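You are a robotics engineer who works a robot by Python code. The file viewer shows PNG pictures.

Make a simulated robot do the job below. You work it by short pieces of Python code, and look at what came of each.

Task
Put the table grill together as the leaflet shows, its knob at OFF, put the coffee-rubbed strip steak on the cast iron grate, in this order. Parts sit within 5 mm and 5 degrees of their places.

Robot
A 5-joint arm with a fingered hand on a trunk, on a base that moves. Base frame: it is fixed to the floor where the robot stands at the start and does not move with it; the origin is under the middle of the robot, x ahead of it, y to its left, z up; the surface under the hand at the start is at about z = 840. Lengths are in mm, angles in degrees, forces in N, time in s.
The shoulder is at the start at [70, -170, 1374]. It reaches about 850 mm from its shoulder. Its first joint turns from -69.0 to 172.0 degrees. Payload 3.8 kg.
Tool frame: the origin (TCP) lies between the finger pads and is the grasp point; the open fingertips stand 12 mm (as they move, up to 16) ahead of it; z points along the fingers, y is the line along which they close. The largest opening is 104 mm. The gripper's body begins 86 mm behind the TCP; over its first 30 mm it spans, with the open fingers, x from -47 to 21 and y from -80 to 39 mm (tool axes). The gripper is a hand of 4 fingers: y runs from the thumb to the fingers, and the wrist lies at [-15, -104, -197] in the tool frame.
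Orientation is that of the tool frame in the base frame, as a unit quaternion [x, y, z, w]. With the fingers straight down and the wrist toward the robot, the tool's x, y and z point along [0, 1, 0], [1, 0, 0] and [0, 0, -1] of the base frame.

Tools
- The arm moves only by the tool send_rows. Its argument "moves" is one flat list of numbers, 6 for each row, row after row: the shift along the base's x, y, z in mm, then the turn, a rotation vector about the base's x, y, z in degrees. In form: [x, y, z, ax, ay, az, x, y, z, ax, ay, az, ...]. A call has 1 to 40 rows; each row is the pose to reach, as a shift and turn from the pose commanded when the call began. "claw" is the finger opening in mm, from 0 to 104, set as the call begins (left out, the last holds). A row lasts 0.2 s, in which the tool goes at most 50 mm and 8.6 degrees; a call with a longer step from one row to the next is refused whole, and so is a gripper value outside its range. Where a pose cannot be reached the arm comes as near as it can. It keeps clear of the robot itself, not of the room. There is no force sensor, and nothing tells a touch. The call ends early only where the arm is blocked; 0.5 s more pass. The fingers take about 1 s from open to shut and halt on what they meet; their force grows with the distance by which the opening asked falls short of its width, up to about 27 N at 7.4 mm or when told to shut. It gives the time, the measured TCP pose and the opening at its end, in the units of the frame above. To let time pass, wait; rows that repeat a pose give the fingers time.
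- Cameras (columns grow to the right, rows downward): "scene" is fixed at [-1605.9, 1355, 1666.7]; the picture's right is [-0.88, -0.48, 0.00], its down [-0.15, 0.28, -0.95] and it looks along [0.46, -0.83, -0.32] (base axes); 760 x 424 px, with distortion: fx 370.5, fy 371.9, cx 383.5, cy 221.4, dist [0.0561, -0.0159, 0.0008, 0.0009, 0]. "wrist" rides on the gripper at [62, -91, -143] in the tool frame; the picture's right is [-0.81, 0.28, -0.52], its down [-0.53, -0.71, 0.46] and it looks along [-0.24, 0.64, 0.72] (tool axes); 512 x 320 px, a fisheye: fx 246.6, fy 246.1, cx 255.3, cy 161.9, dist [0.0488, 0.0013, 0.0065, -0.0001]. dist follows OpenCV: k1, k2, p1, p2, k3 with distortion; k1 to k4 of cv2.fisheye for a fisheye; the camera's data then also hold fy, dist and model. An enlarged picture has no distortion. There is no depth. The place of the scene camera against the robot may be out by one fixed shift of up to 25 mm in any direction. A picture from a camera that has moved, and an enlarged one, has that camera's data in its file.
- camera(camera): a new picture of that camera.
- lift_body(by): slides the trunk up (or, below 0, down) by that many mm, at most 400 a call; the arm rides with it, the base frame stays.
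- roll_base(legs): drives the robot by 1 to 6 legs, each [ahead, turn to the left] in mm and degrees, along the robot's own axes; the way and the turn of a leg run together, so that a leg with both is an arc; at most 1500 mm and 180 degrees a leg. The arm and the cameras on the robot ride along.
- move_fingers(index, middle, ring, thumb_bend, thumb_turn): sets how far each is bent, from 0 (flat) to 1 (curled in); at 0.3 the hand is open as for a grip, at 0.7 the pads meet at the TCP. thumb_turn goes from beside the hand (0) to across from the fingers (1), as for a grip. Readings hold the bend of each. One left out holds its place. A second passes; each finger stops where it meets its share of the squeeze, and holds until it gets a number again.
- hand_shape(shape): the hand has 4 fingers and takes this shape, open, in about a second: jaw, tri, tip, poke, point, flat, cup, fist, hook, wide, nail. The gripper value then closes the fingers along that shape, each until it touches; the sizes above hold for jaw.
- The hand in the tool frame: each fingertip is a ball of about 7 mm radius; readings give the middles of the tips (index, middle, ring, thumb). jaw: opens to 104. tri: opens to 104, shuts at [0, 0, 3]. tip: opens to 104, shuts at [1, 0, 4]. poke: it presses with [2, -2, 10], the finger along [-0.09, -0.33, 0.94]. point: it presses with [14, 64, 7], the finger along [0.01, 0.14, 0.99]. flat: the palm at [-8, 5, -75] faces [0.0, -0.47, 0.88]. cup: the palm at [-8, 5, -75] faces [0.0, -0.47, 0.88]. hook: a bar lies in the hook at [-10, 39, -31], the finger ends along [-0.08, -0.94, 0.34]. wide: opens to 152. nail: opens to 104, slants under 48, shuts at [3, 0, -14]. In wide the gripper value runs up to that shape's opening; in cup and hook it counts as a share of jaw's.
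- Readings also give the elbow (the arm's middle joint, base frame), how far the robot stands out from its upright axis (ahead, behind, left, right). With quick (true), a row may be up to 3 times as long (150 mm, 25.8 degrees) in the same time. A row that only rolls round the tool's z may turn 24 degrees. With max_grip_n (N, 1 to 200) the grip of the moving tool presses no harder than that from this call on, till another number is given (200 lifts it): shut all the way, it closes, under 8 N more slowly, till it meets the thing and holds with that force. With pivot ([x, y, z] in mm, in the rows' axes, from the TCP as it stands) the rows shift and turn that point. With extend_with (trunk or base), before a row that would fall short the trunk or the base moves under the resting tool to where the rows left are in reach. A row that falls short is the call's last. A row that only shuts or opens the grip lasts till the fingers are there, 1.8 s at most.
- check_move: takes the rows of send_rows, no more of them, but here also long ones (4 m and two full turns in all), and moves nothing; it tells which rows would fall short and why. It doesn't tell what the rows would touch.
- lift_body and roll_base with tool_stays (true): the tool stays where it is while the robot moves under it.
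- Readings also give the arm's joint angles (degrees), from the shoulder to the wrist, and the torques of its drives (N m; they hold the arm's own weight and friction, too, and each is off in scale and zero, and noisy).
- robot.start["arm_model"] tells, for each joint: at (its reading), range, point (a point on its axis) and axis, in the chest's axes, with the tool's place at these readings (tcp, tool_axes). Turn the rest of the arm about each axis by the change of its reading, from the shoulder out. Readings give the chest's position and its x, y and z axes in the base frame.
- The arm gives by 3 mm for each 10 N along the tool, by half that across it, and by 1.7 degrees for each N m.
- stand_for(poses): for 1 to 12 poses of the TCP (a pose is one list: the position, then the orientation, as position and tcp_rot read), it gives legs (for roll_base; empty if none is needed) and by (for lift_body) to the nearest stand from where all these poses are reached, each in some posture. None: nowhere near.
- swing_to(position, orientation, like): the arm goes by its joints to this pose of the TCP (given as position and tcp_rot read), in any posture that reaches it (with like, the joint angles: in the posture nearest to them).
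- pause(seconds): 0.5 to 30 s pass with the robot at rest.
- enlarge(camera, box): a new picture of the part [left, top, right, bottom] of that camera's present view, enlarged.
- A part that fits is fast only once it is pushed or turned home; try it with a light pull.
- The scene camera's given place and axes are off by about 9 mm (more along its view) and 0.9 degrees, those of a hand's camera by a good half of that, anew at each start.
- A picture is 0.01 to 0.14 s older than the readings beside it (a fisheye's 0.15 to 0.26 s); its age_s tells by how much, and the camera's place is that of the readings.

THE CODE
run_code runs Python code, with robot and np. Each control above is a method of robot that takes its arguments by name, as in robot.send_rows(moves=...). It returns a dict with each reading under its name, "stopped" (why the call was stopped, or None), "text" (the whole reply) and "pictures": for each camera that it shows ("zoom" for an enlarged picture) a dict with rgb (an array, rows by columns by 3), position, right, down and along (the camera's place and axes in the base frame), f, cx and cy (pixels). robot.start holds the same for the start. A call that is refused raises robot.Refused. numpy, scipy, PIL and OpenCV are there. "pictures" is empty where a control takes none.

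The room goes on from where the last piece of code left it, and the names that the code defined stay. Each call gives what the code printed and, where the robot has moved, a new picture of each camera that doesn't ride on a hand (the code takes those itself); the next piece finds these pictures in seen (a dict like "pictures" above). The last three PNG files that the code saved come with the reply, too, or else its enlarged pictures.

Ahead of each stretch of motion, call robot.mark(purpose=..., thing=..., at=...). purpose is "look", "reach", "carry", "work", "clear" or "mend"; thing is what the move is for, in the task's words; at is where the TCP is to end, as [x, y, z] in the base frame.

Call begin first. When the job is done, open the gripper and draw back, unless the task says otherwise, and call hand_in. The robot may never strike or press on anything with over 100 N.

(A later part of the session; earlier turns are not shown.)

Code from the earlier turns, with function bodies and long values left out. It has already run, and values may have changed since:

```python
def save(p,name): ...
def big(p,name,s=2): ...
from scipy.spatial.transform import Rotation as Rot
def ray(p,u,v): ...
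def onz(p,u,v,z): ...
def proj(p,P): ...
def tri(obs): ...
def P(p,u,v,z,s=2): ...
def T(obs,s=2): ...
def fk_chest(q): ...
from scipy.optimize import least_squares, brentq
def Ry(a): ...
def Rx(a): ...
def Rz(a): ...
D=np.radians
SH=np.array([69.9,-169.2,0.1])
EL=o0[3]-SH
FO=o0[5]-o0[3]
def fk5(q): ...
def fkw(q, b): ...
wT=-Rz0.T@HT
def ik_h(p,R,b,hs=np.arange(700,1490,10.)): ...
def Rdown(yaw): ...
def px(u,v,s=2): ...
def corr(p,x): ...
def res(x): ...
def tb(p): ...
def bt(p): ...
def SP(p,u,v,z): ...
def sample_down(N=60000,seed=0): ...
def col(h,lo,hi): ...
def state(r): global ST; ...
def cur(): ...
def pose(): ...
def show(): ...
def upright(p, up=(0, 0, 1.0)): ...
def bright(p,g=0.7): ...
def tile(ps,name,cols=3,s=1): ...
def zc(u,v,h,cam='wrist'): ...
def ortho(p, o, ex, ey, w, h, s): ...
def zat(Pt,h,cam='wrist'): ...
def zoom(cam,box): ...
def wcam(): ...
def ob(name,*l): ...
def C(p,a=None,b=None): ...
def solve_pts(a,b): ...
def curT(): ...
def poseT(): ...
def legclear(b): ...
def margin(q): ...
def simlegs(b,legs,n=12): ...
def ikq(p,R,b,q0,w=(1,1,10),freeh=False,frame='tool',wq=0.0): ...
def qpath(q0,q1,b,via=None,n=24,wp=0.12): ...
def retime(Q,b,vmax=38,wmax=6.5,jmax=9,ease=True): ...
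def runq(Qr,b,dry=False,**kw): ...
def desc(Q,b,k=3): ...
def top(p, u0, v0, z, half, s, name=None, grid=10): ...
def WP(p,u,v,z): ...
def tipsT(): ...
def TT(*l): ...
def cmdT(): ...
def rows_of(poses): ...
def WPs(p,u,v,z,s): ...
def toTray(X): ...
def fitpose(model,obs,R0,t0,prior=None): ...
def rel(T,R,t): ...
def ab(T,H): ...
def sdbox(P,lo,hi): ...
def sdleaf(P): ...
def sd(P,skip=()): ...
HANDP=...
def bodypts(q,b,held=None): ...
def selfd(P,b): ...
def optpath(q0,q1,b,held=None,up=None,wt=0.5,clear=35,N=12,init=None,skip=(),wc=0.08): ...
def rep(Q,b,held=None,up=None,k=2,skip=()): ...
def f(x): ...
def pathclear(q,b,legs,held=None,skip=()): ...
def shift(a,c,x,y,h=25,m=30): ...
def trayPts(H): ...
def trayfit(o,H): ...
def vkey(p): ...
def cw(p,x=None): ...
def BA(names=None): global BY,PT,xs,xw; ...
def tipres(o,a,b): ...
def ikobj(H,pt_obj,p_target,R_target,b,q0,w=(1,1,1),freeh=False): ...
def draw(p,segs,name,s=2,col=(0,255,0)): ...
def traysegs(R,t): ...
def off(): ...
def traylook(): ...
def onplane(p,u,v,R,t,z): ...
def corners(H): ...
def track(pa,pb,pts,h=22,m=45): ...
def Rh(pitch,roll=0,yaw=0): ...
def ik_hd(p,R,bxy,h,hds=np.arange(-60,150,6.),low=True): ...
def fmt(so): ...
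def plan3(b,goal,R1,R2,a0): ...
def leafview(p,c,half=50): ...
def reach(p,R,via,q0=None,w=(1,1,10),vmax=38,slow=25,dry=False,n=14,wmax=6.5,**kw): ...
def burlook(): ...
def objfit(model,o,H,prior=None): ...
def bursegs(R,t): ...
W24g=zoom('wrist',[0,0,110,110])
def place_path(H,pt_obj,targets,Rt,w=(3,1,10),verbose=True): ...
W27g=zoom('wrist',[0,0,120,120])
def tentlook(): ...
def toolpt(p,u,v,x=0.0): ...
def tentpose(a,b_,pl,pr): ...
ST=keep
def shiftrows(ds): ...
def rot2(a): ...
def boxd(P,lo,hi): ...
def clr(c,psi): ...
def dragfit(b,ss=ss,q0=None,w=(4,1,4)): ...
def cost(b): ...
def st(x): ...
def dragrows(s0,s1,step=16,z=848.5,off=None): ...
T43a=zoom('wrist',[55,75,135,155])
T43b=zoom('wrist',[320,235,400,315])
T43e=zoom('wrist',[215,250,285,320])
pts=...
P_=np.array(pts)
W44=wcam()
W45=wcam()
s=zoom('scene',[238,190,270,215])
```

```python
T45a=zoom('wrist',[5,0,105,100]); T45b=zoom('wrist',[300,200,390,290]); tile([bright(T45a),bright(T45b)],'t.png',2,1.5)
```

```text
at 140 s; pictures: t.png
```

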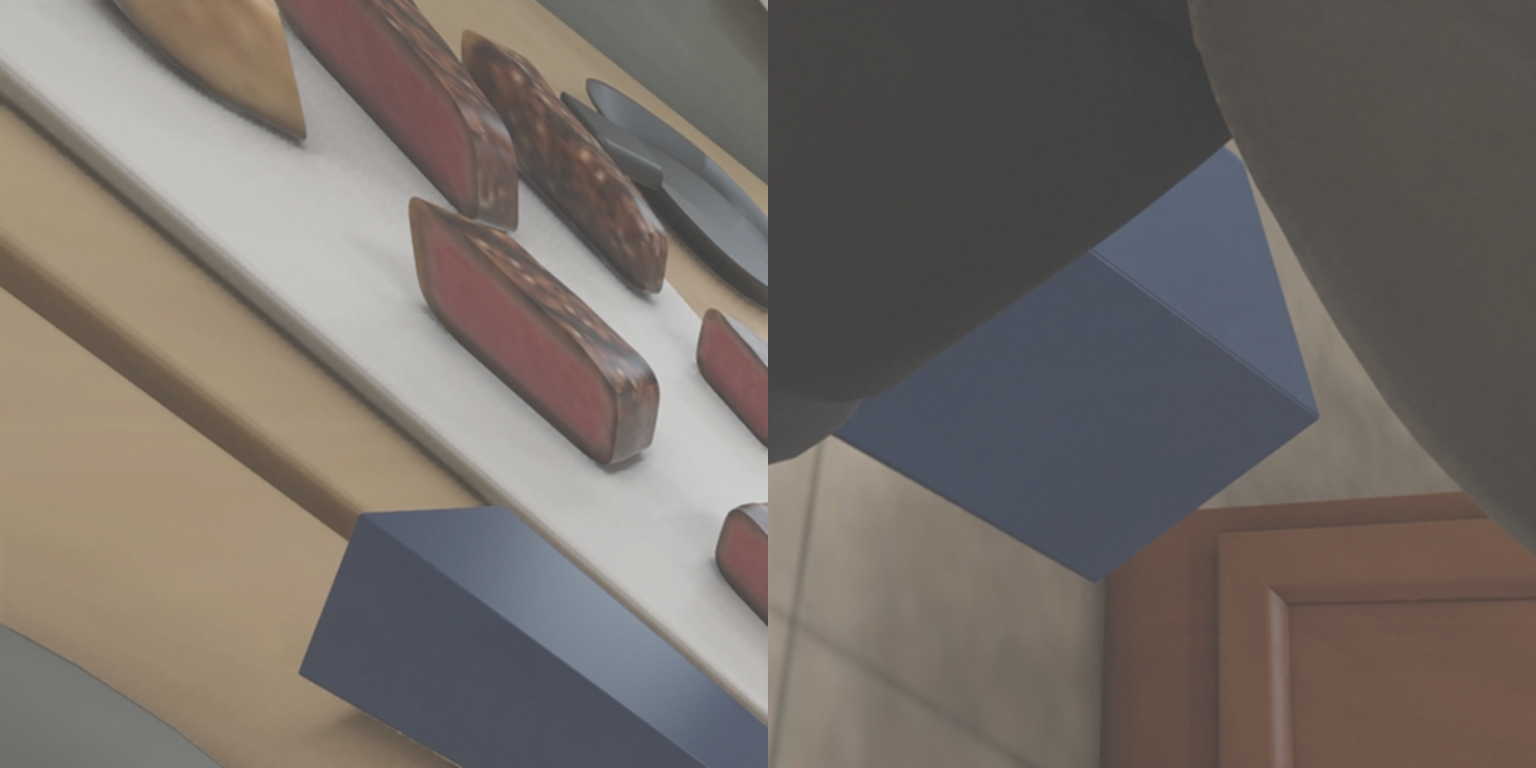

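```python
TENT=np.array([[-28.7,137.7,4.6],[0,137.7,24],[28.7,137.7,4.6],[-28.7,-137.7,4.6],[0,-137.7,24],[28.7,-137.7,4.6]])
def tentfit(obsl,R0,t0):
    "obsl: list of (pic,x,y,scale,corner index)"
    rays=[]
    for p,x,y,s,i in obsl:
        o,d=ray(C(p),*px(x,y,s)); rays.append((tb(o),tb(o+d)-tb(o),i))
    def f(x):
        R=Rot.from_rotvec(x[:3]).as_matrix()@R0; r=[]
        for o,d,i in rays:
            d=d/np.linalg.norm(d); e=R@TENT[i]+x[3:]-o; r+=list(e-d*(e@d))
        return np.array(r)
    s=least_squares(f,np.r_[0,0,0,t0]); R=Rot.from_rotvec(s.x[:3]).as_matrix()@R0; t=s.x[3:]
    H=rel(poseT(),R,t)
    print('res %.2f'%np.abs(s.fun).max(),'pos',t,'ypr',Rot.from_matrix(R).as_euler('ZXY',degrees=True),'| in tool',Rot.from_matrix(Rdown(0)@H[0]).as_euler('ZXY',degrees=True),Rdown(0)@H[1])
    return H
Ht=tentfit([(T45a,299,674,1.5,0),(T45a,360,515,1.5,1),(T45a,503,505,1.5,2),(T45b,1097-768,583,1.5,3),(T45b,1319-768,416,1.5,4),(T45b,1243-768,157,1.5,5)],Rz(D(-90)),[315,-579,855])
R_,t_=ab(poseT(),Ht); print(np.round(TENT@R_.T+t_,1))
for y in (-9,-28,-37,-55): print(y,np.round([R_@np.array([x,y,z])+t_ for x,z in((-28.7,0),(0,24),(28.7,0))],1).tolist())
```

```text
res 0.44 pos [ 318.  -583.8  855.8] ypr [-83.9   5.1 -24.1] | in tool [  6.2  11.1 -25.4] [ 4.2 29.5 21.4]
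[[ 452.  -541.1  860.4]
 [ 451.4 -559.5  889.8]
 [ 455.6 -593.4  883.8]
 [ 179.3 -570.5  836.2]
 [ 178.6 -588.9  865.5]
 [ 182.8 -622.8  859.5]]
-9 [[307.3, -558.6, 843.3], [306.1, -575.2, 876.8], [310.9, -610.9, 866.7]]
-28 [[288.5, -560.6, 841.7], [287.3, -577.2, 875.2], [292.0, -612.9, 865.0]]
-37 [[279.6, -561.6, 840.9], [278.4, -578.2, 874.4], [283.1, -613.9, 864.2]]
-55 [[261.7, -563.5, 839.3], [260.5, -580.1, 872.8], [265.3, -615.8, 862.6]]
at 140 s; pictures: none, as the robot has not moved
```

```python
robot.mark(purpose='carry',thing='heat tent',at=bt([468,11,905]).tolist())
q,b=curT()
Rt=Rz(D(-0.4))@Rx(D(-1))@Ry(D(-24)); Rtool=Rt@Ht[0].T; ptool=np.array([467.5,40,922])-Rtool@Ht[1]
print(ptool,Rot.from_matrix(Rtool@Rdown(0).T).as_euler('ZXY',degrees=True))
for h in (1373,1400,1340):
    print(h,[(round(x[0],1),np.round(x[1]).tolist()) for x in ik_hd(ptool,Rtool,b[:2],h)])
```

```text
[459.6   7.4 907.3] [ -6.5 -12.2   0.1]
1373 [(90.6, [0.0, 36.0, 96.0, -111.0, 88.0])]
1400 [(91.9, [-1.0, 36.0, 92.0, -106.0, 90.0])]
1340 []
at 140 s; pictures: none, as the robot has not moved
```

```python
r=state(robot.lift_body(by=32)); show(); print(ST['fingertips'])
T46a=zoom('wrist',[5,0,105,100]); T46b=zoom('wrist',[300,200,390,290]); tile([bright(T46a),bright(T46b)],'t.png',2,1.5)
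```

```text
t 141.3 stopped None | tcp(table) [ 286.1 -580.3  868.8] w 16.1 | base(table) [  -6.8 -345.3 1402.9] hd 32.90 | q [ -37.5   27.6  119.7 -109.5  132.2] | model err [0.9 0.4 0.6] [-0.  -0.2  0.1]
[[8.3, 9.4, 1.8], [-10.3, 9.7, 0.4], [-26.1, -4.5, -66.2], [0.6, -7.5, 0.1]]
at 141 s; pictures: scene, t.png
```

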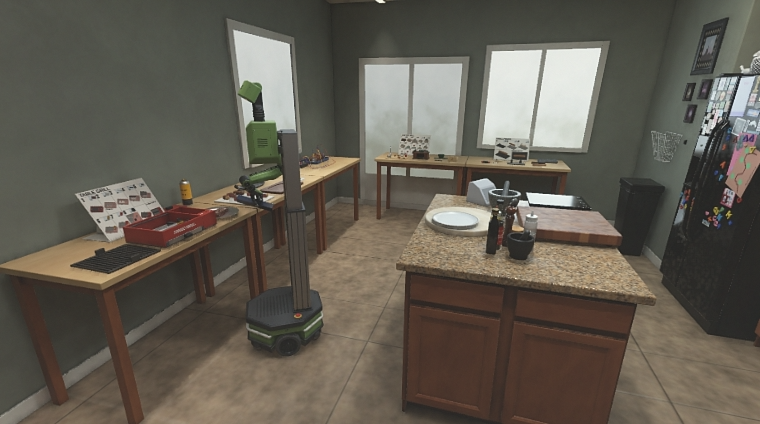

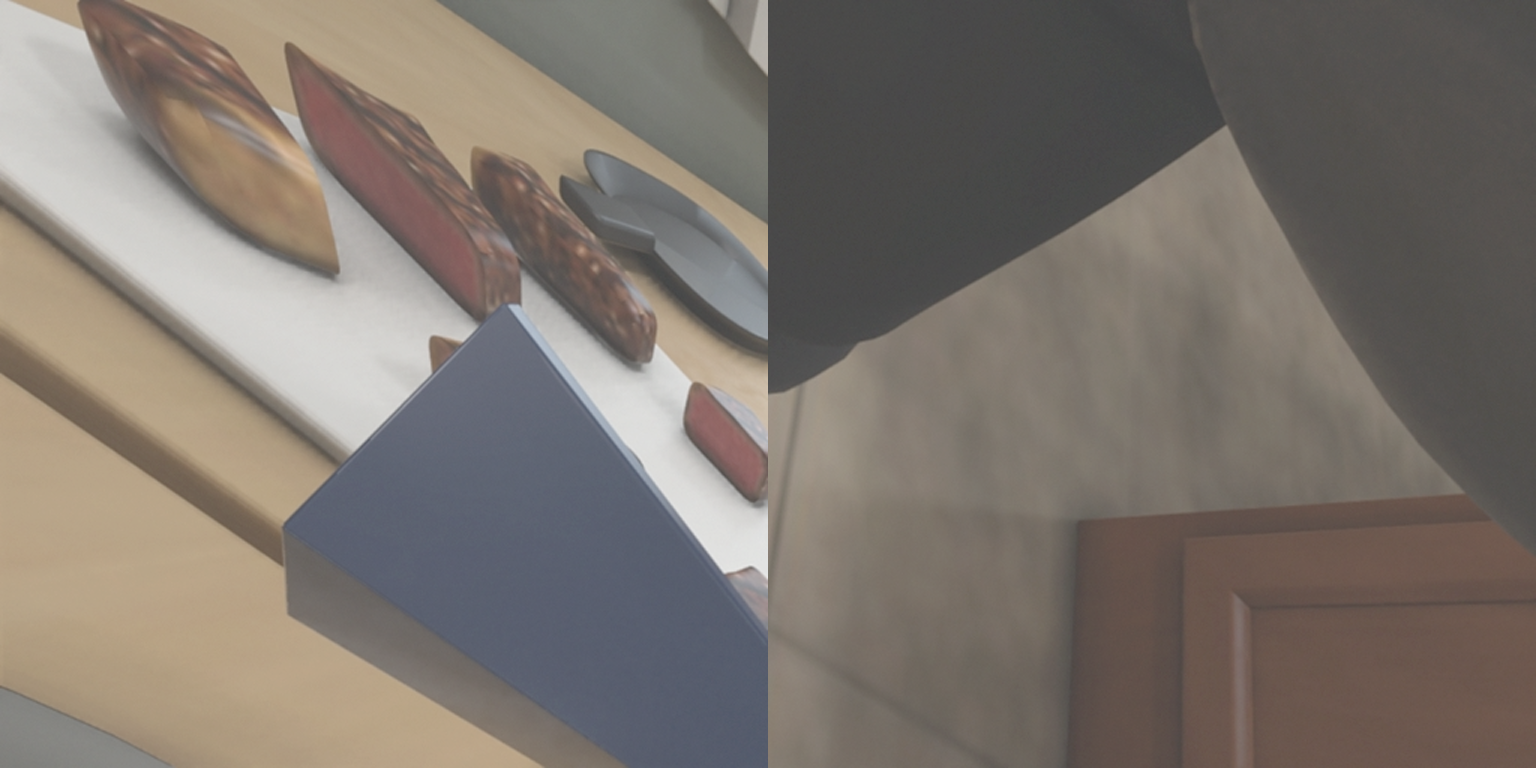

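```python
W46=wcam(); big(bright(W46),'w.png',3)
S46=zoom('scene',[238,186,270,211]); big(bright(S46),'s.png',1.6)
```

```text
at 141 s; pictures: w.png, s.png
```

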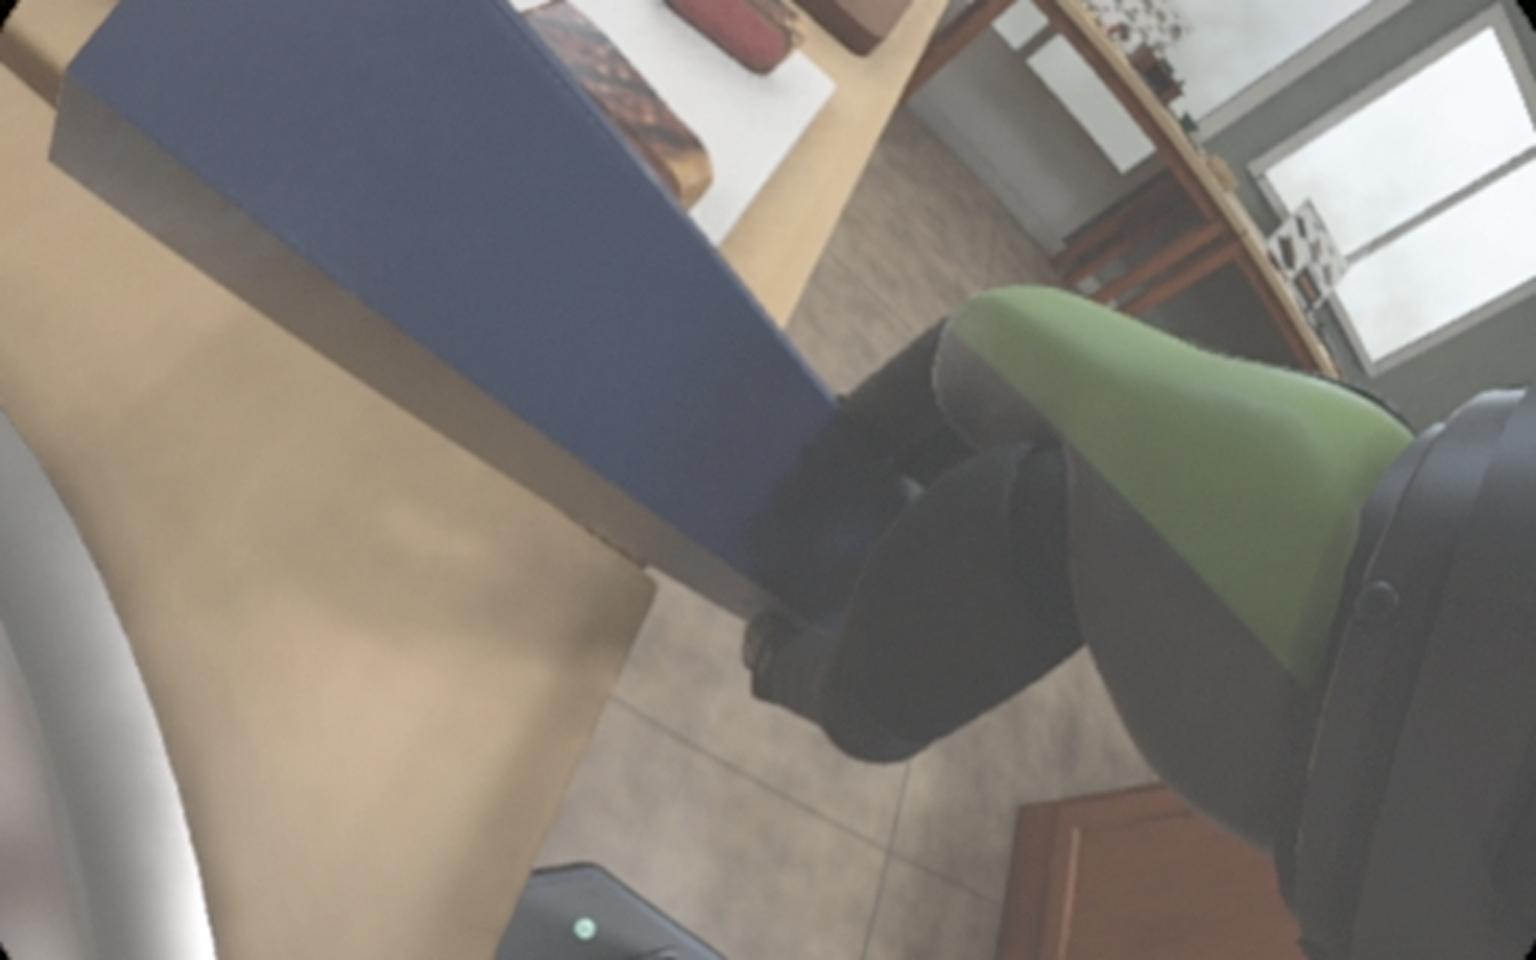

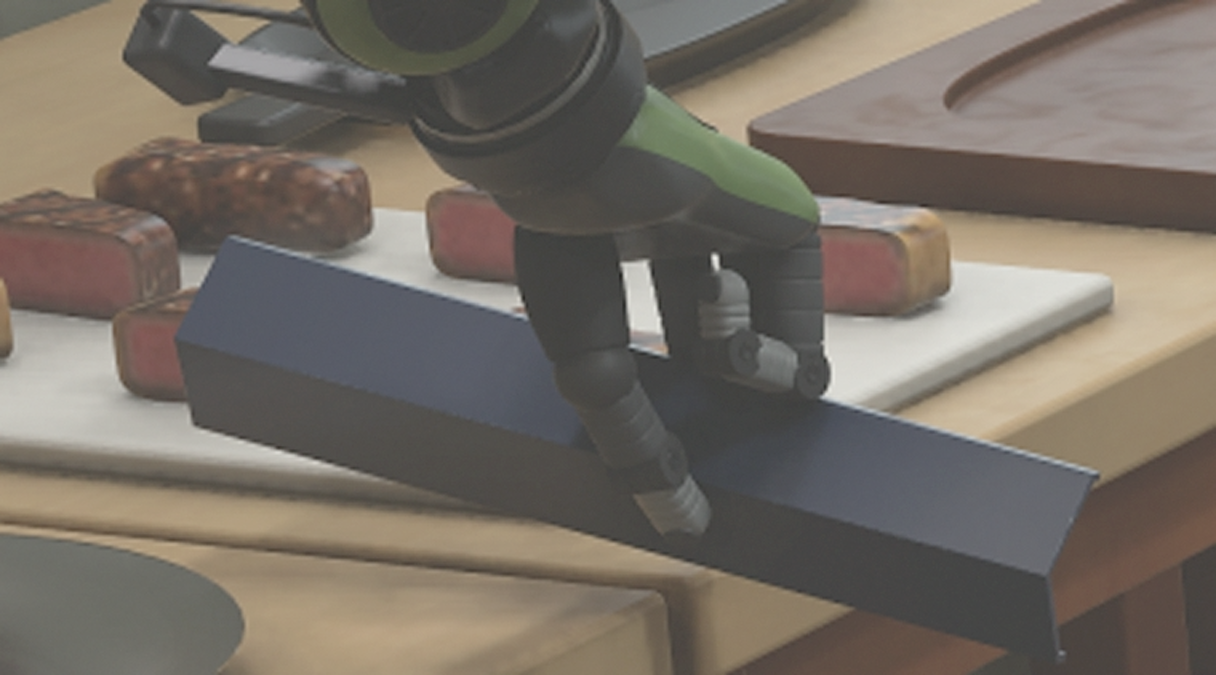

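```python
R_,t_=ab(poseT(),Ht)
obsS=[(S46,232,237,1.6,2),(S46,177,340,1.6,1),(S46,191,424,1.6,0),(S46,1095,473,1.6,5),(S46,1045,575,1.6,4),(S46,1058,660,1.6,3)]
obsW=[(T46a,507,305,1.5,2),(T46a,283,527,1.5,1),(T46a,287,612,1.5,0)]
H2=tentfit(obsW+obsS,R_@Ry(D(-40)),t_)
R_,t_=ab(poseT(),H2); print(np.round(TENT@R_.T+t_,1))
print(np.round((tipsT()-t_)@R_,1))
```

```text
res 13.15 pos [ 311.5 -587.8  886.8] ypr [-81.5  14.  -73.4] | in tool [  8.7  20.  -75. ] [ 7.4 23.3 20.7]
[[ 448.  -554.7  894.7]
 [ 438.6 -545.6  926.8]
 [ 437.3 -572.9  948.1]
 [ 183.8 -594.1  828. ]
 [ 174.3 -585.   860.1]
 [ 173.  -612.3  881.4]]
[[-15.4 -21.9  -3.9]
 [ -8.7 -38.8   0.5]
 [ 51.9 -28.6  33.8]
 [-16.9 -26.1  14.3]]
at 141 s; pictures: none, as the robot has not moved
```

```python
def sray(p,x,y,s):
    o,d=ray(C(p),*px(x,y,s)); d=tb(o+d)-tb(o); return tb(o),d/np.linalg.norm(d)
o,d=sray(S46,688,516,1.6); e=tipsT()[3]-o; offS=e-d*(e@d); print('thumb off',offS)
def tentfit2(obsW,obsS,offS,R0,t0,ww=1):
    rays=[(*sray(p,x,y,s),i,ww) for p,x,y,s,i in obsW]+[(sray(p,x,y,s)[0]+offS,sray(p,x,y,s)[1],i,1) for p,x,y,s,i in obsS]
    def f(x):
        R=Rot.from_rotvec(x[:3]).as_matrix()@R0; r=[]
        for o,d,i,w in rays:
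            e=R@TENT[i]+x[3:]-o; r+=list((e-d*(e@d))*w)
        return np.r_[r,(x[3:]-t0)*0.02]
    s=least_squares(f,np.r_[0,0,0,t0]); R=Rot.from_rotvec(s.x[:3]).as_matrix()@R0; t=s.x[3:]; H=rel(poseT(),R,t)
    print('res',np.round(np.linalg.norm(s.fun[:-3].reshape(-1,3),axis=1),1),'pos',t,'ypr',Rot.from_matrix(R).as_euler('ZXY',degrees=True),'| in tool',Rot.from_matrix(Rdown(0)@H[0]).as_euler('ZXY',degrees=True),Rdown(0)@H[1])
    print(' tips in tent',np.round((tipsT()-t)@R,1).tolist()); return H
R0,t0=ab(poseT(),H2)
Ha=tentfit2([],obsS,offS,R0,t0); Hb=tentfit2(obsW,obsS,offS,R0,t0); Hc=tentfit2(obsW,[],offS,R0,t0)
```

```text
thumb off [ 0.7  0.9 -1. ]
res [1.1 1.  1.1 0.2 0.6 0.5] pos [ 314.6 -597.3  880.2] ypr [-85.2  11.5 -78.5] | in tool [  4.8  17.6 -79.7] [16.9 27.  14.5]
 tips in tent [[-11.6, -22.1, 7.1], [-5.0, -39.4, 9.6], [59.0, -33.1, 37.1], [-11.3, -27.5, 25.0]]
res [14.8  7.1 14.   8.8 10.7 10.5  1.3  2.2  2.9] pos [ 313.2 -588.6  885.2] ypr [-81.6  14.  -73.2] | in tool [  8.7  20.  -74.8] [ 8.2 25.2 19.3]
 tips in tent [[-13.9, -23.1, -2.4], [-7.2, -39.9, 2.1], [53.3, -29.7, 35.5], [-15.4, -27.2, 15.8]]
res [0. 0. 0.] pos [ 314.8 -590.9  888.1] ypr [-70.3  25.  -77.8] | in tool [ 20.9  30.6 -80.8] [10.5 26.4 22.4]
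 tips in tent [[-13.5, -26.5, 5.4], [-4.5, -40.9, 13.3], [53.9, -15.3, 41.8], [-14.4, -26.7, 24.0]]
at 141 s; pictures: none, as the robot has not moved
```

```python
r=state(robot.pause(seconds=0.5)); show(); print(ST['fingertips'])
T47a=zoom('wrist',[5,0,105,100]); S47=zoom('scene',[238,186,270,211]); big(bright(T47a),'t.png',1.5); big(bright(S47),'s.png',1.6)
```

```text
t 141.8 stopped None | tcp(table) [ 286. -580.  869.] w 10.3 | base(table) [  -6.9 -345.1 1403. ] hd 32.90 | q [ -37.5   27.5  119.7 -109.6  132.2] | model err [0.  0.3 0.3] [-0.1 -0.1  0. ]
[[8.4, 6.9, 1.5], [-9.5, 8.7, 1.9], [-26.1, -4.5, -66.2], [0.2, -7.9, 1.2]]
at 142 s; pictures: scene, t.png, s.png
```

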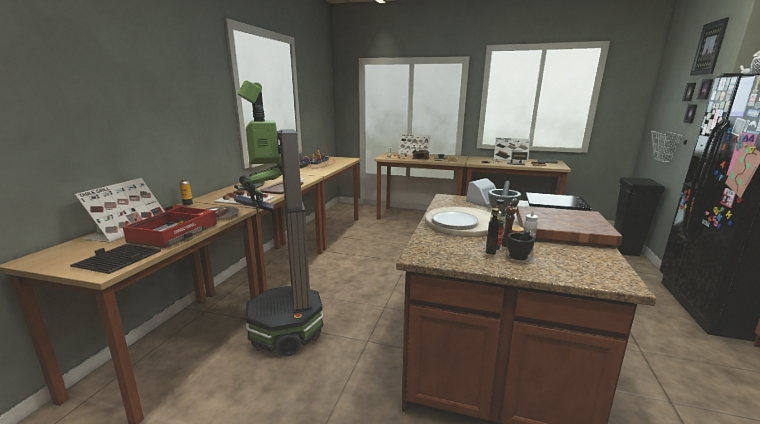

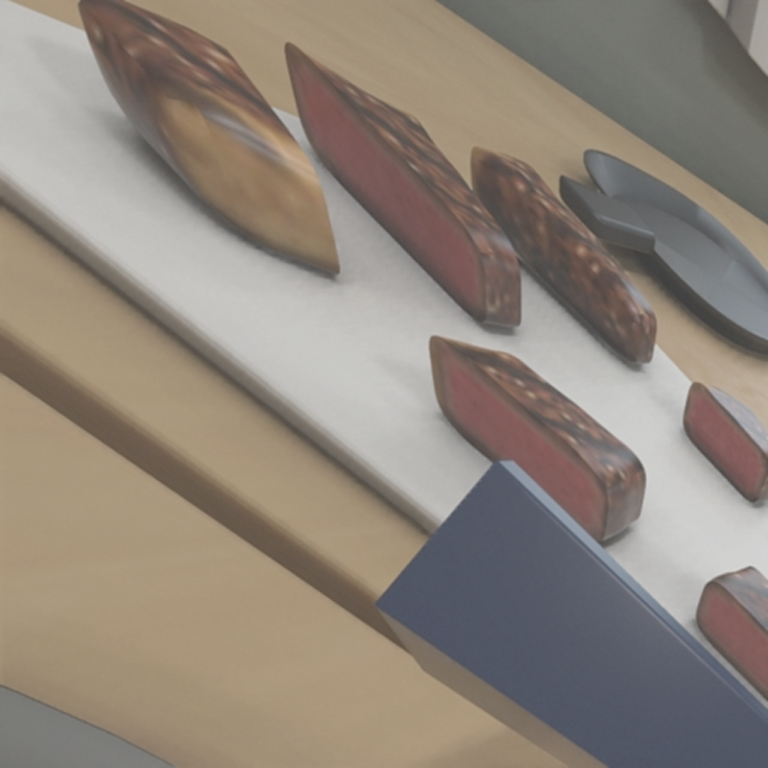

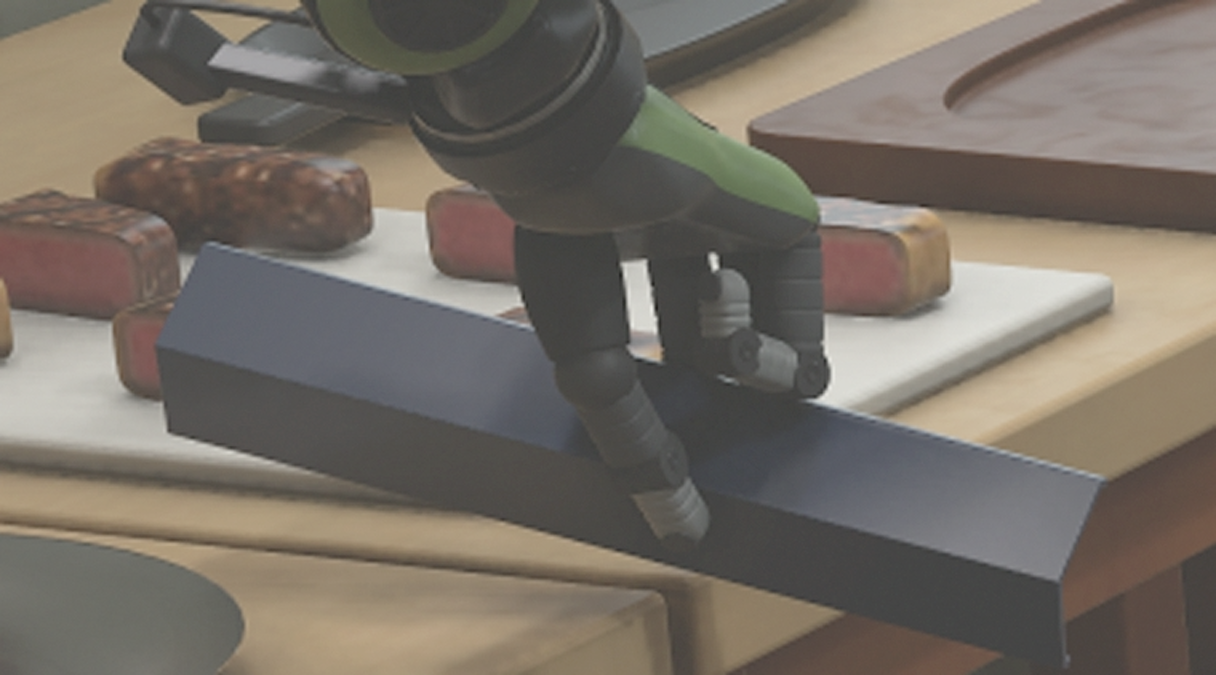

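```python
obsS=[(S47,207,243,1.6,2),(S47,156,346,1.6,1),(S47,167,430,1.6,0),(S47,1103,480,1.6,5),(S47,1060,583,1.6,4),(S47,1063,667,1.6,3)]
obsW=[(T47a,499,461,1.5,2),(T47a,377,604,1.5,1),(T47a,422,668,1.5,0)]
R0,t0=ab(poseT(),Ha)
Ha=tentfit2([],obsS,offS,R0,t0); Hb=tentfit2(obsW,obsS,offS,R0,t0)
R_,t_=ab(poseT(),Hb); print(np.round(TENT@R_.T+t_,1))
```

```text
res [0.8 0.7 0.5 0.3 0.2 0.2] pos [ 319.2 -599.6  877.2] ypr [-80.3  13.  -79.6] | in tool [ 10.   19.  -81.3] [19.6 32.  11.9]
 tips in tent [[-8.2, -24.3, 15.5], [-3.0, -41.4, 17.7], [62.7, -32.5, 43.8], [-8.6, -29.4, 31.7]]
res [0.7 0.3 0.3 0.6 0.9 0.6 0.2 0.3 0.3] pos [ 316.9 -596.4  878.3] ypr [-80.5  13.  -79.3] | in tool [  9.7  18.9 -80.9] [16.4 29.7 12.7]
 tips in tent [[-9.1, -22.9, 11.7], [-3.9, -40.0, 13.8], [61.7, -31.3, 40.3], [-9.6, -28.1, 27.8]]
[[ 453.7 -563.6  882.5]
 [ 444.4 -551.3  913.5]
 [ 443.  -576.3  937.5]
 [ 188.9 -607.7  820.8]
 [ 179.6 -595.4  851.8]
 [ 178.2 -620.4  875.7]]
at 142 s; pictures: none, as the robot has not moved
```

```python
Ht=Hb
def tooltarget(roll,yaw=-0.4,lift=0,foot=440.5):
    Rt=Rz(D(yaw))@Ry(D(roll)); nf=np.array([470,40.1,897+lift])+Rz(D(yaw))@np.array([foot-470,0,0])
    tc=nf-Rt@np.array([-28.7,0,0]); Rtool=Rt@Ht[0].T
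    return tc-Rtool@Ht[1],Rtool
for yaw in (-0.4,179.6):
  for roll in (-12,-25,-40):
    p_,R_=tooltarget(roll,yaw); print('yaw',yaw,'roll',roll,np.round(p_),'wrist',np.round(p_+R_@wT))
    for bxy in ((-7,-344),(-7,-150),(-7,50),(-7,300)):
        out=[]
        for h in (1250,1400,1480):
            out+=[(h,round(x[0]),np.round(x[1]).astype(int).tolist()) for x in ik_hd(p_,R_,bxy,h,low=False)]
        if out: print('   ',bxy,out)
```

```text
yaw -0.4 roll -12 [458.  11. 922.] wrist [ 593.   77. 1087.]
    (-7, 50) [(1480, 31, [35, 11, 31, -101, 12])]
    (-7, 300) [(1400, 17, [28, 24, 54, -114, -10]), (1480, 21, [35, 25, 23, -90, -8])]
yaw -0.4 roll -25 [452.  11. 925.] wrist [ 547.   77. 1116.]
    (-7, -150) [(1480, 45, [35, 7, 40, -100, 34])]
    (-7, 50) [(1480, 32, [19, 12, 64, -107, 19])]
    (-7, 300) [(1400, 12, [21, 22, 73, -113, -6]), (1480, 15, [21, 21, 56, -97, -3])]
yaw -0.4 roll -40 [444.  11. 927.] wrist [ 486.   77. 1136.]
    (-7, -344) [(1400, 67, [39, 13, 51, -109, 53]), (1480, 69, [45, 13, 22, -87, 54])]
    (-7, -150) [(1480, 54, [16, 13, 73, -106, 45])]
    (-7, 50) [(1480, 37, [5, 16, 87, -105, 30])]
    (-7, 300) [(1400, 9, [13, 21, 91, -108, 0]), (1480, 12, [10, 21, 77, -93, 3])]
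yaw 179.6 roll -12 [482.  69. 922.] wrist [ 347.    4. 1087.]
    (-7, -344) [(1250, 77, [13, 23, 113, -98, -112]), (1400, 87, [-4, 29, 96, -71, -95]), (1480, 99, [-14, 35, 83, -55, -78]), (1480, 138, [-62, 50, 79, -37, -10])]
    (-7, -150) [(1250, 56, [0, 13, 133, -100, -129])]
    (-7, 50) [(1400, 55, [-44, 43, 122, -47, -95]), (1480, 55, [-37, 30, 105, -36, -109])]
    (-7, 300) [(1250, 9, [-51, 113, 127, -19, -61]), (1400, 30, [-56, 69, 107, -13, -89]), (1480, 41, [-53, 50, 89, -2, -99])]
yaw 179.6 roll -25 [488.  69. 925.] wrist [ 393.    3. 1116.]
    (-7, -344) [(1250, 62, [28, 4, 101, -102, -126]), (1400, 63, [19, 5, 83, -76, -124]), (1480, 65, [18, 5, 67, -59, -123])]
    (-7, -150) [(1250, 41, [15, -5, 122, -111, -145]), (1400, 39, [5, -6, 102, -81, -148]), (1400, 90, [-66, 81, 118, -44, -20]), (1480, 37, [5, -7, 85, -64, -151]), (1480, 99, [-57, 53, 102, -35, -40])]
    (-7, 50) [(1250, 35, [-55, 140, 138, -35, -10]), (1400, 62, [-63, 73, 122, -36, -53]), (1480, -5, [5, -22, 79, -70, 167]), (1480, 72, [-58, 50, 105, -26, -67])]
    (-7, 300) [(1250, 5, [-52, 134, 120, -3, -41]), (1400, 30, [-66, 89, 106, -6, -65]), (1480, 50, [-64, 60, 88, 4, -77])]
yaw 179.6 roll -40 [496.  69. 927.] wrist [ 454.    3. 1136.]
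    (-7, -344) [(1250, 42, [42, -16, 75, -101, -133]), (1400, 38, [39, -17, 49, -73, -137])]
    (-7, -150) [(1400, 23, [19, -19, 83, -91, -157]), (1480, 19, [21, -19, 63, -74, -160])]
    (-7, 50) [(1250, 31, [-51, 146, 126, -5, -1])]
    (-7, 300) [(1250, 4, [-54, 145, 108, 20, -28])]
at 142 s; pictures: none, as the robot has not moved
```

```python
big(bright(W24g),'a.png',2); big(bright(W27g),'b.png',2)
s=zoom('scene',[60,238,170,282]); big(bright(s),'s.png',2)
print(W24g['rgb'].shape,s['rgb'].shape)
```

```text
(512, 512, 3) (422, 760, 3)
at 142 s; pictures: a.png, b.png, s.png
```

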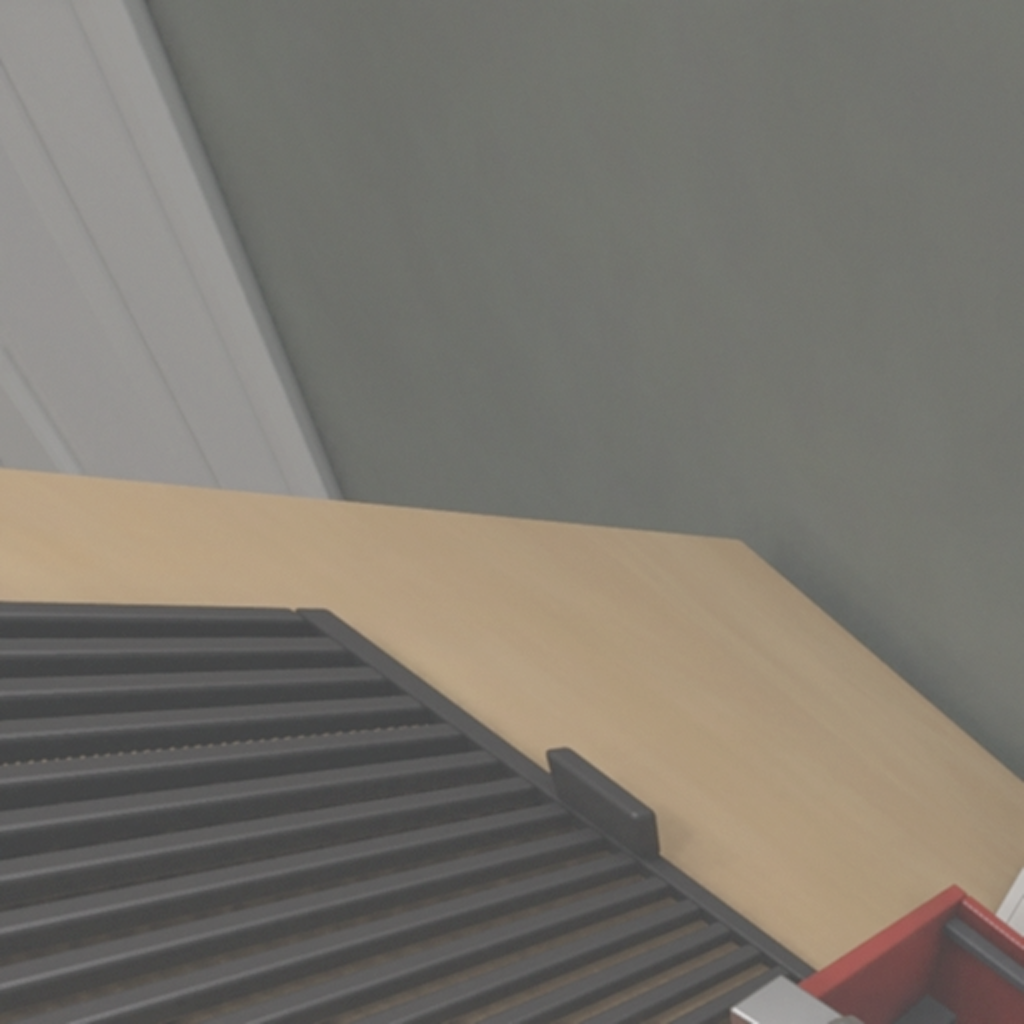

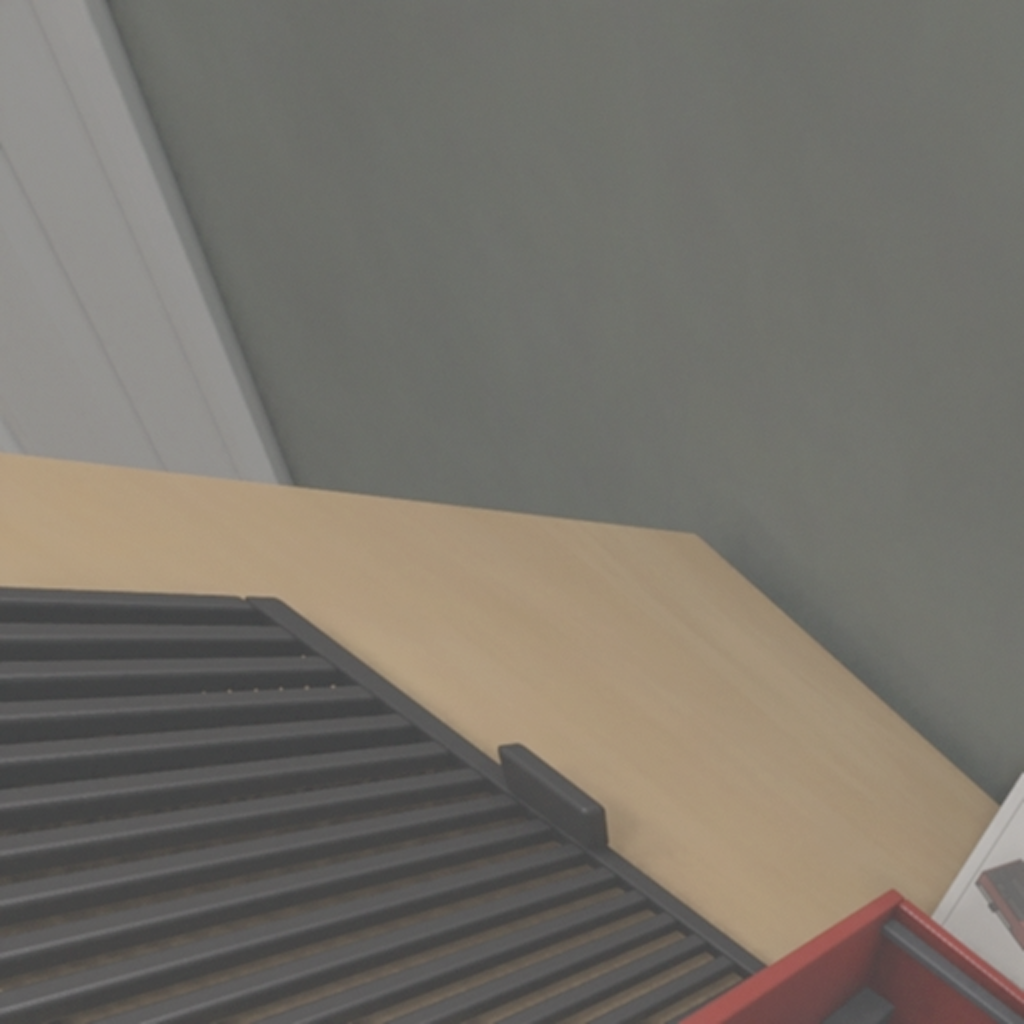

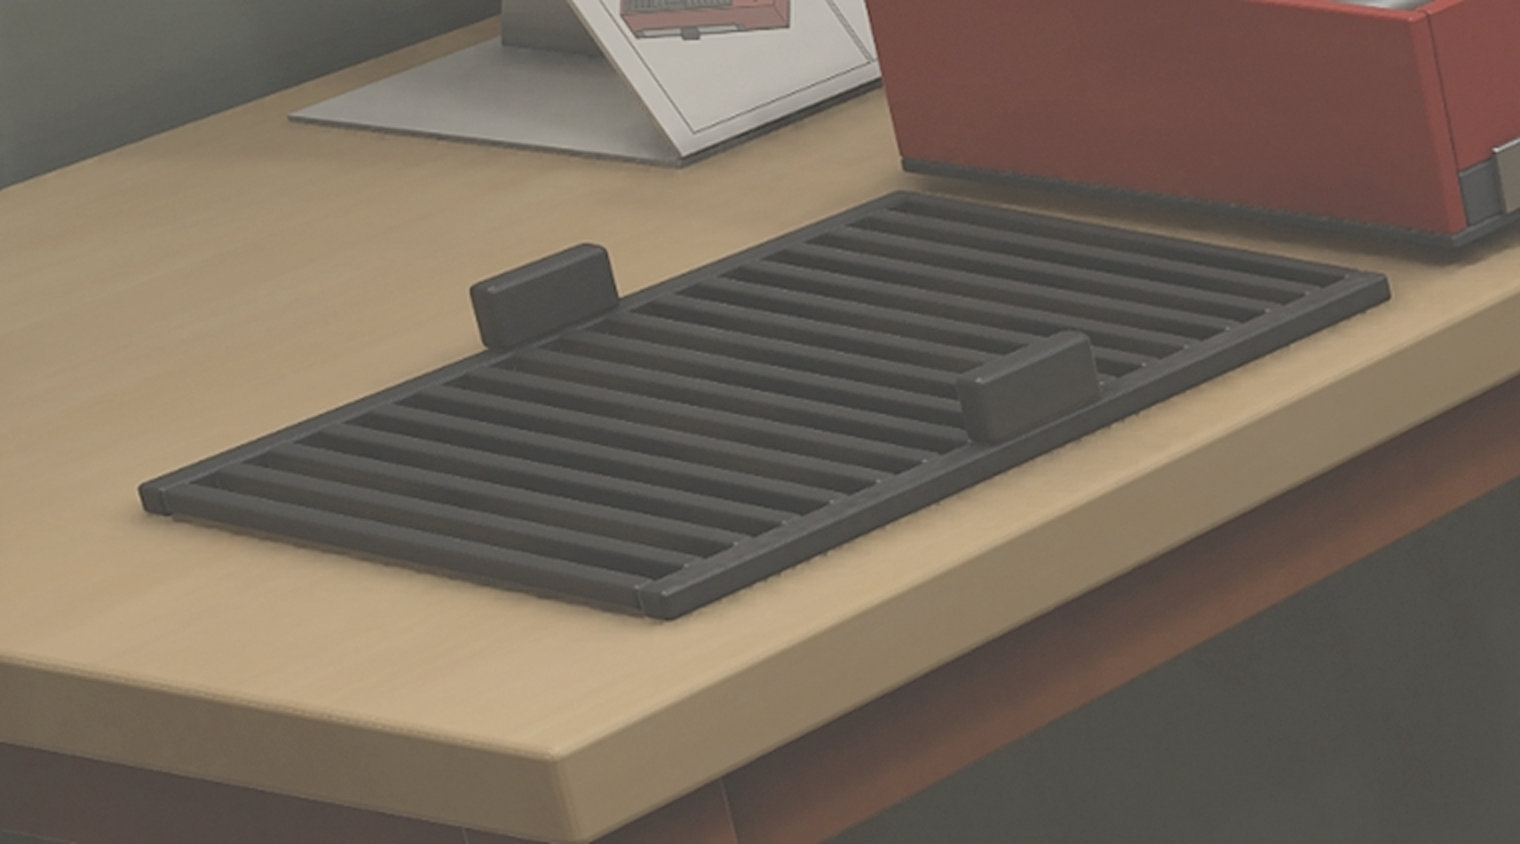

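```python
p_,R_=tooltarget(-30,foot=443.5); print(p_,p_+R_@wT,Rot.from_matrix(R_@Rdown(0).T).as_euler('ZXY',degrees=True))
for bxy in ((-7,195),(-50,195),(-90,195)):
    for h in (1370,1400,1440,1480):
        print(bxy,h,[(round(x[0],1),np.round(x[1]).astype(int).tolist()) for x in ik_hd(p_,R_,bxy,h)],
          '| lug',[(round(x[0],1),np.round(x[1]).astype(int).tolist()) for x in ik_hd(np.array([584,342,866.]),Rh(-10,0,-3),bxy,h)])
print(HANDP, SH, EL, FO, wT)
```

```text
[452.1  11.  925.7] [ 530.3   77.1 1124.6] [  8.3 -19.4  50.8]
(-7, 195) 1370 [] | lug [(80.7, [-38, 56, 102, -73, 117])]
(-7, 195) 1400 [] | lug [(89.3, [-48, 57, 96, -67, 130])]
(-7, 195) 1440 [(20.6, [14, 18, 79, -110, 8])] | lug []
(-7, 195) 1480 [(21.7, [14, 18, 71, -102, 9])] | lug []
(-50, 195) 1370 [] | lug [(75.4, [-26, 53, 94, -69, 103])]
(-50, 195) 1400 [(20.9, [22, 20, 75, -114, 5])] | lug [(82.1, [-34, 54, 89, -63, 114])]
(-50, 195) 1440 [(21.8, [21, 19, 68, -106, 6])] | lug [(97.3, [-48, 53, 78, -53, 134]), (122.4, [-66, 42, 65, -38, 158])]
(-50, 195) 1480 [(23.0, [22, 19, 58, -98, 7])] | lug []
(-90, 195) 1370 [(22.1, [29, 22, 68, -114, 3])] | lug [(71.7, [-16, 49, 86, -64, 91])]
(-90, 195) 1400 [(22.6, [29, 21, 63, -108, 4])] | lug [(77.4, [-22, 51, 80, -58, 100])]
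(-90, 195) 1440 [(23.7, [29, 21, 55, -100, 5])] | lug [(88.3, [-33, 51, 70, -49, 116])]
(-90, 195) 1480 [(25.2, [30, 21, 43, -91, 6])] | lug []
[[   0.   35.    0.    8.]
 [   0.  -35.    0.    8.]
 [ -27.   35.    0.    8.]
 [ -10.   52.  -45.   16.]
 [ -35.   52.  -45.   14.]
 [   0.  -45.  -35.   12.]
 [ -12.   15.  -90.   35.]
 [ -12.  -40. -100.   40.]
 [  62.  -91. -143.   25.]
 [ -15.  -75. -155.   42.]
 [ -15. -104. -197.   45.]] [  69.9 -169.2    0.1] [  29.7    0.  -339.6] [ -29.5    0.  -283.5] [ -15.1 -104.4 -197.3]
at 142 s; pictures: none, as the robot has not moved
```

```python
def best(p,R,b,w,starts=([20,20,70,-60,20],[0,35,95,-90,80],[10,10,60,60,0])):
    S=[ikq(np.array(p,float),R,b,np.array(s,float),w=w) for s in starts]
    return min(S,key=lambda s:np.linalg.norm(s[2])*30+np.linalg.norm(s[3]*w))
for bxy in ((-50,195),(-50,330),(-50,450)):
  for hd in (0,20,40,60):
    bb=[*bxy,hd,1400]; row=[]
    for p,pit in (([584,342,866],-10),([510,342,1010],-45),([400,342,1100],-85),([400,40,1160],-85),([510,40,1100],-45),([587,40,958],-10)):
        s=best(p,Rh(pit,0,-3 if p[1]>300 else 0),bb,(2,1,2)); row.append(np.round(np.r_[s[3]]).astype(int).tolist()+([round(float(np.linalg.norm(s[2])))] if np.linalg.norm(s[2])>1 else []))
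    print(bxy,hd,row)
```

```text
(-50, 195) 0 [[0, 25, -5], [89, 5, 50, 20], [-22, 62, 66, 90], [0, 1, 0], [0, 0, 0], [0, 0, 0]]
(-50, 195) 20 [[2, 24, -5], [-1, 25, -5], [-34, -3, 10], [-6, 82, -10], [17, 6, -3], [-1, -6, 1]]
(-50, 195) 40 [[6, 19, -4], [14, 41, -12], [-9, 44, -12], [-82, 51, -65], [11, -19, 4], [-3, 3, 0]]
(-50, 195) 60 [[7, 8, -2], [35, 14, -6], [-15, 111, -10], [-151, -80, -38, 24], [32, -74, -89], [-8, -24, 2]]
(-50, 330) 0 [[0, 15, -3], [25, 18, 2], [-40, 20, 35], [-2, 47, -6], [0, -1, 0], [0, -12, 2]]
(-50, 330) 20 [[2, 13, -2], [3, 25, -5], [0, 10, -4], [1, 87, -14], [23, -17, 4], [-4, -16, 2]]
(-50, 330) 40 [[4, 9, -2], [30, 17, -8], [-12, 89, -10], [-150, -40, -80, 3], [14, -51, -1], [0, -18, 2]]
(-50, 330) 60 [[4, 1, 0], [28, 1, -1], [-5, 127, -22], [136, 51, 54, 59], [91, 52, 66], [-6, -44, 4]]
(-50, 450) 0 [[0, 6, -1], [0, 3, -1], [-3, -17, 5], [-1, 47, -6], [1, 2, 0], [0, -22, 4]]
(-50, 450) 20 [[1, 3, -1], [11, 24, -7], [-8, 63, -8], [74, -60, -53], [9, -42, 9], [-8, -20, 3]]
(-50, 450) 40 [[1, 2, 0], [33, -3, 0], [-9, 104, -13], [131, 22, 96, 10], [6, -66, 7], [1, -31, 4]]
(-50, 450) 60 [[4, -5, 1], [21, -19, 5], [38, 138, -44], [-128, 73, 35, 11], [31, -102, -27], [-2, -54, 7]]
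at 142 s; pictures: none, as the robot has not moved
```

```python
q,b=curT()
heldT=TENT@Ht[0].T+Ht[1]; heldT=np.vstack([heldT,(heldT[:3]+heldT[3:])/2])
bG=[-50,195,22.0,1440]
p_,R_=tooltarget(-30,foot=443.5)
qL,_,ep,er=ikq(p_,R_,bG,np.array([21,19,68,-106,6.]),w=(1,1,1)); print(qL,er)
qC,_,ep,er=ikq(p_+[0,0,85],R_,bG,qL,w=(1,1,2)); print(qC,ep,er)
b2=[b[0],b[1],b[2],1440]
upv=Ht[0]@np.array([0.75,0,0.66])
Qp=optpath(q,qC,b2,held=heldT,up=upv,wt=0.15,clear=45)
Qr=retime(Qp,b2,vmax=34,wmax=6.0)
for qq in Qr[::2]:
    p,R,_,_=fkw(qq,b2); Ro,to=ab((p,R),Ht); P=bodypts(qq,b2,heldT)[0]
    print(np.round(qq).astype(int).tolist(),np.round(to).astype(int).tolist(),np.round(Rot.from_matrix(Ro).as_euler('ZXY',degrees=True)).tolist(),'clr %d'%(sd(P[:,:3])-P[:,3]).min(),'self %d'%(selfd(P[:,:3],b2)-P[:,3]).min())
legs=plan3(b2,bG[:3],60,100,[60,450]); print(legs); pathclear(qC,b2,legs,heldT)
```

```text
[  21.3   19.3   67.6 -106.     6.3] [ 0.  -0.1  0.1]
[  12.1   23.2  100.5 -114.     5.6] [ 0. -0. -0.] [-16.6  -4.    0.4]
[-37, 28, 120, -110, 129] [327, -591, 920] [-78.0, 12.0, -79.0] clr 49 self 134
[-32, 31, 121, -112, 117] [365, -573, 936] [-66.0, 10.0, -77.0] clr 43 self 141
[-28, 33, 122, -113, 103] [397, -554, 949] [-55.0, 6.0, -76.0] clr 44 self 150
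[-23, 33, 120, -113, 89] [423, -532, 956] [-45.0, 3.0, -72.0] clr 44 self 153
[-17, 31, 118, -113, 74] [444, -507, 958] [-34.0, -0.0, -68.0] clr 48 self 157
[-11, 30, 115, -113, 59] [463, -481, 961] [-23.0, -2.0, -63.0] clr 47 self 164
[-5, 28, 111, -113, 44] [483, -456, 966] [-12.0, -3.0, -58.0] clr 52 self 160
[1, 26, 107, -113, 30] [502, -433, 975] [-1.0, -3.0, -53.0] clr 62 self 159
[7, 24, 103, -113, 16] [519, -411, 988] [10.0, -3.0, -49.0] clr 70 self 154
[12, 23, 100, -114, 6] [530, -397, 1000] [19.0, -2.0, -45.0] clr 71 self 147
[[80.56137847512355, 76.93044963967758], [364.3211596366389, 0.0], [153.28496090919305, -87.82581322924567]]
leg clear 47 arm clear 37 at step 2 end [-50. 195.  22.] base u range -112 21
at 142 s; pictures: none, as the robot has not moved
```

```python
robot.mark(purpose='carry',thing='heat tent',at=bt([452,11,926]).tolist())
r=state(robot.lift_body(by=68)); show(); print(ST['fingertips'])
q,b=curT(); bG=[-50,195,22.7,b[3]]
qL,_,ep,er=ikq(p_,R_,bG,np.array([21,19,60,-100,6.]),w=(1,1,1)); print(qL,er)
qC,_,ep,er=ikq(p_+[0,0,80],R_,bG,qL,w=(1,1,2)); print(qC,ep,er)
Qp=optpath(q,qC,b,held=heldT,up=upv,wt=0.1,clear=50)
Qr=retime(Qp,b,vmax=34,wmax=6.5); rep(Qr,b,heldT,k=4)
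runq(Qr,b); print(ST['fingertips'])
T48a=zoom('wrist',[5,0,105,100]); W48=wcam(); big(bright(T48a),'t.png',1.5); big(bright(W48),'w.png',2.5)
```

```text
t 143.1 stopped None | tcp(table) [ 287.3 -580.5  937.9] w 7.8 | base(table) [  -7.4 -346.  1471.2] hd 32.90 | q [ -37.5   27.5  119.6 -109.4  132.2] | model err [-1.4 -0.4 -0.9] [-0.1  0.   0.1]
[[6.8, 4.9, 3.7], [-9.1, 7.5, 1.5], [-26.1, -4.5, -66.2], [0.2, -7.9, 1.2]]
[ 21.7  18.9  60.6 -99.5   7.1] [-0.  0. -0.]
[  17.9   21.5   82.8 -114.     5.2] [ 0. -0. -0.] [-4.3 -2.8  0.3]
[-36, 28, 119, -110, 128] [296, -576, 938] clr 69(1) self 135 tilt 7
[-22, 30, 115, -113, 97] [375, -542, 957] clr 49(20) self 153 tilt 17
[-8, 28, 106, -113, 66] [437, -502, 970] clr 49(14) self 164 tilt 28
[5, 25, 96, -112, 36] [483, -469, 983] clr 56(14) self 156 tilt 39
[16, 22, 84, -114, 9] [516, -441, 1003] clr 71(14) self 143 tilt 50
[18, 22, 83, -114, 5] [519, -438, 1006] clr 72(14) self 142 tilt 51
t 147.3 stopped None | tcp(table) [ 520.7 -438.4 1005.1] w 7.9 | base(table) [  -7.3 -346.  1471.2] hd 32.90 | q [  17.6   21.7   83.  -113.9    5.4] | model err [-1.  -1.9  0.3] [-0.1 -0.   0.1]
[[6.8, 4.9, 3.7], [-9.1, 7.5, 1.5], [-26.1, -4.5, -66.2], [0.2, -7.9, 1.2]]
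at 147 s; pictures: scene, t.png, w.png
```

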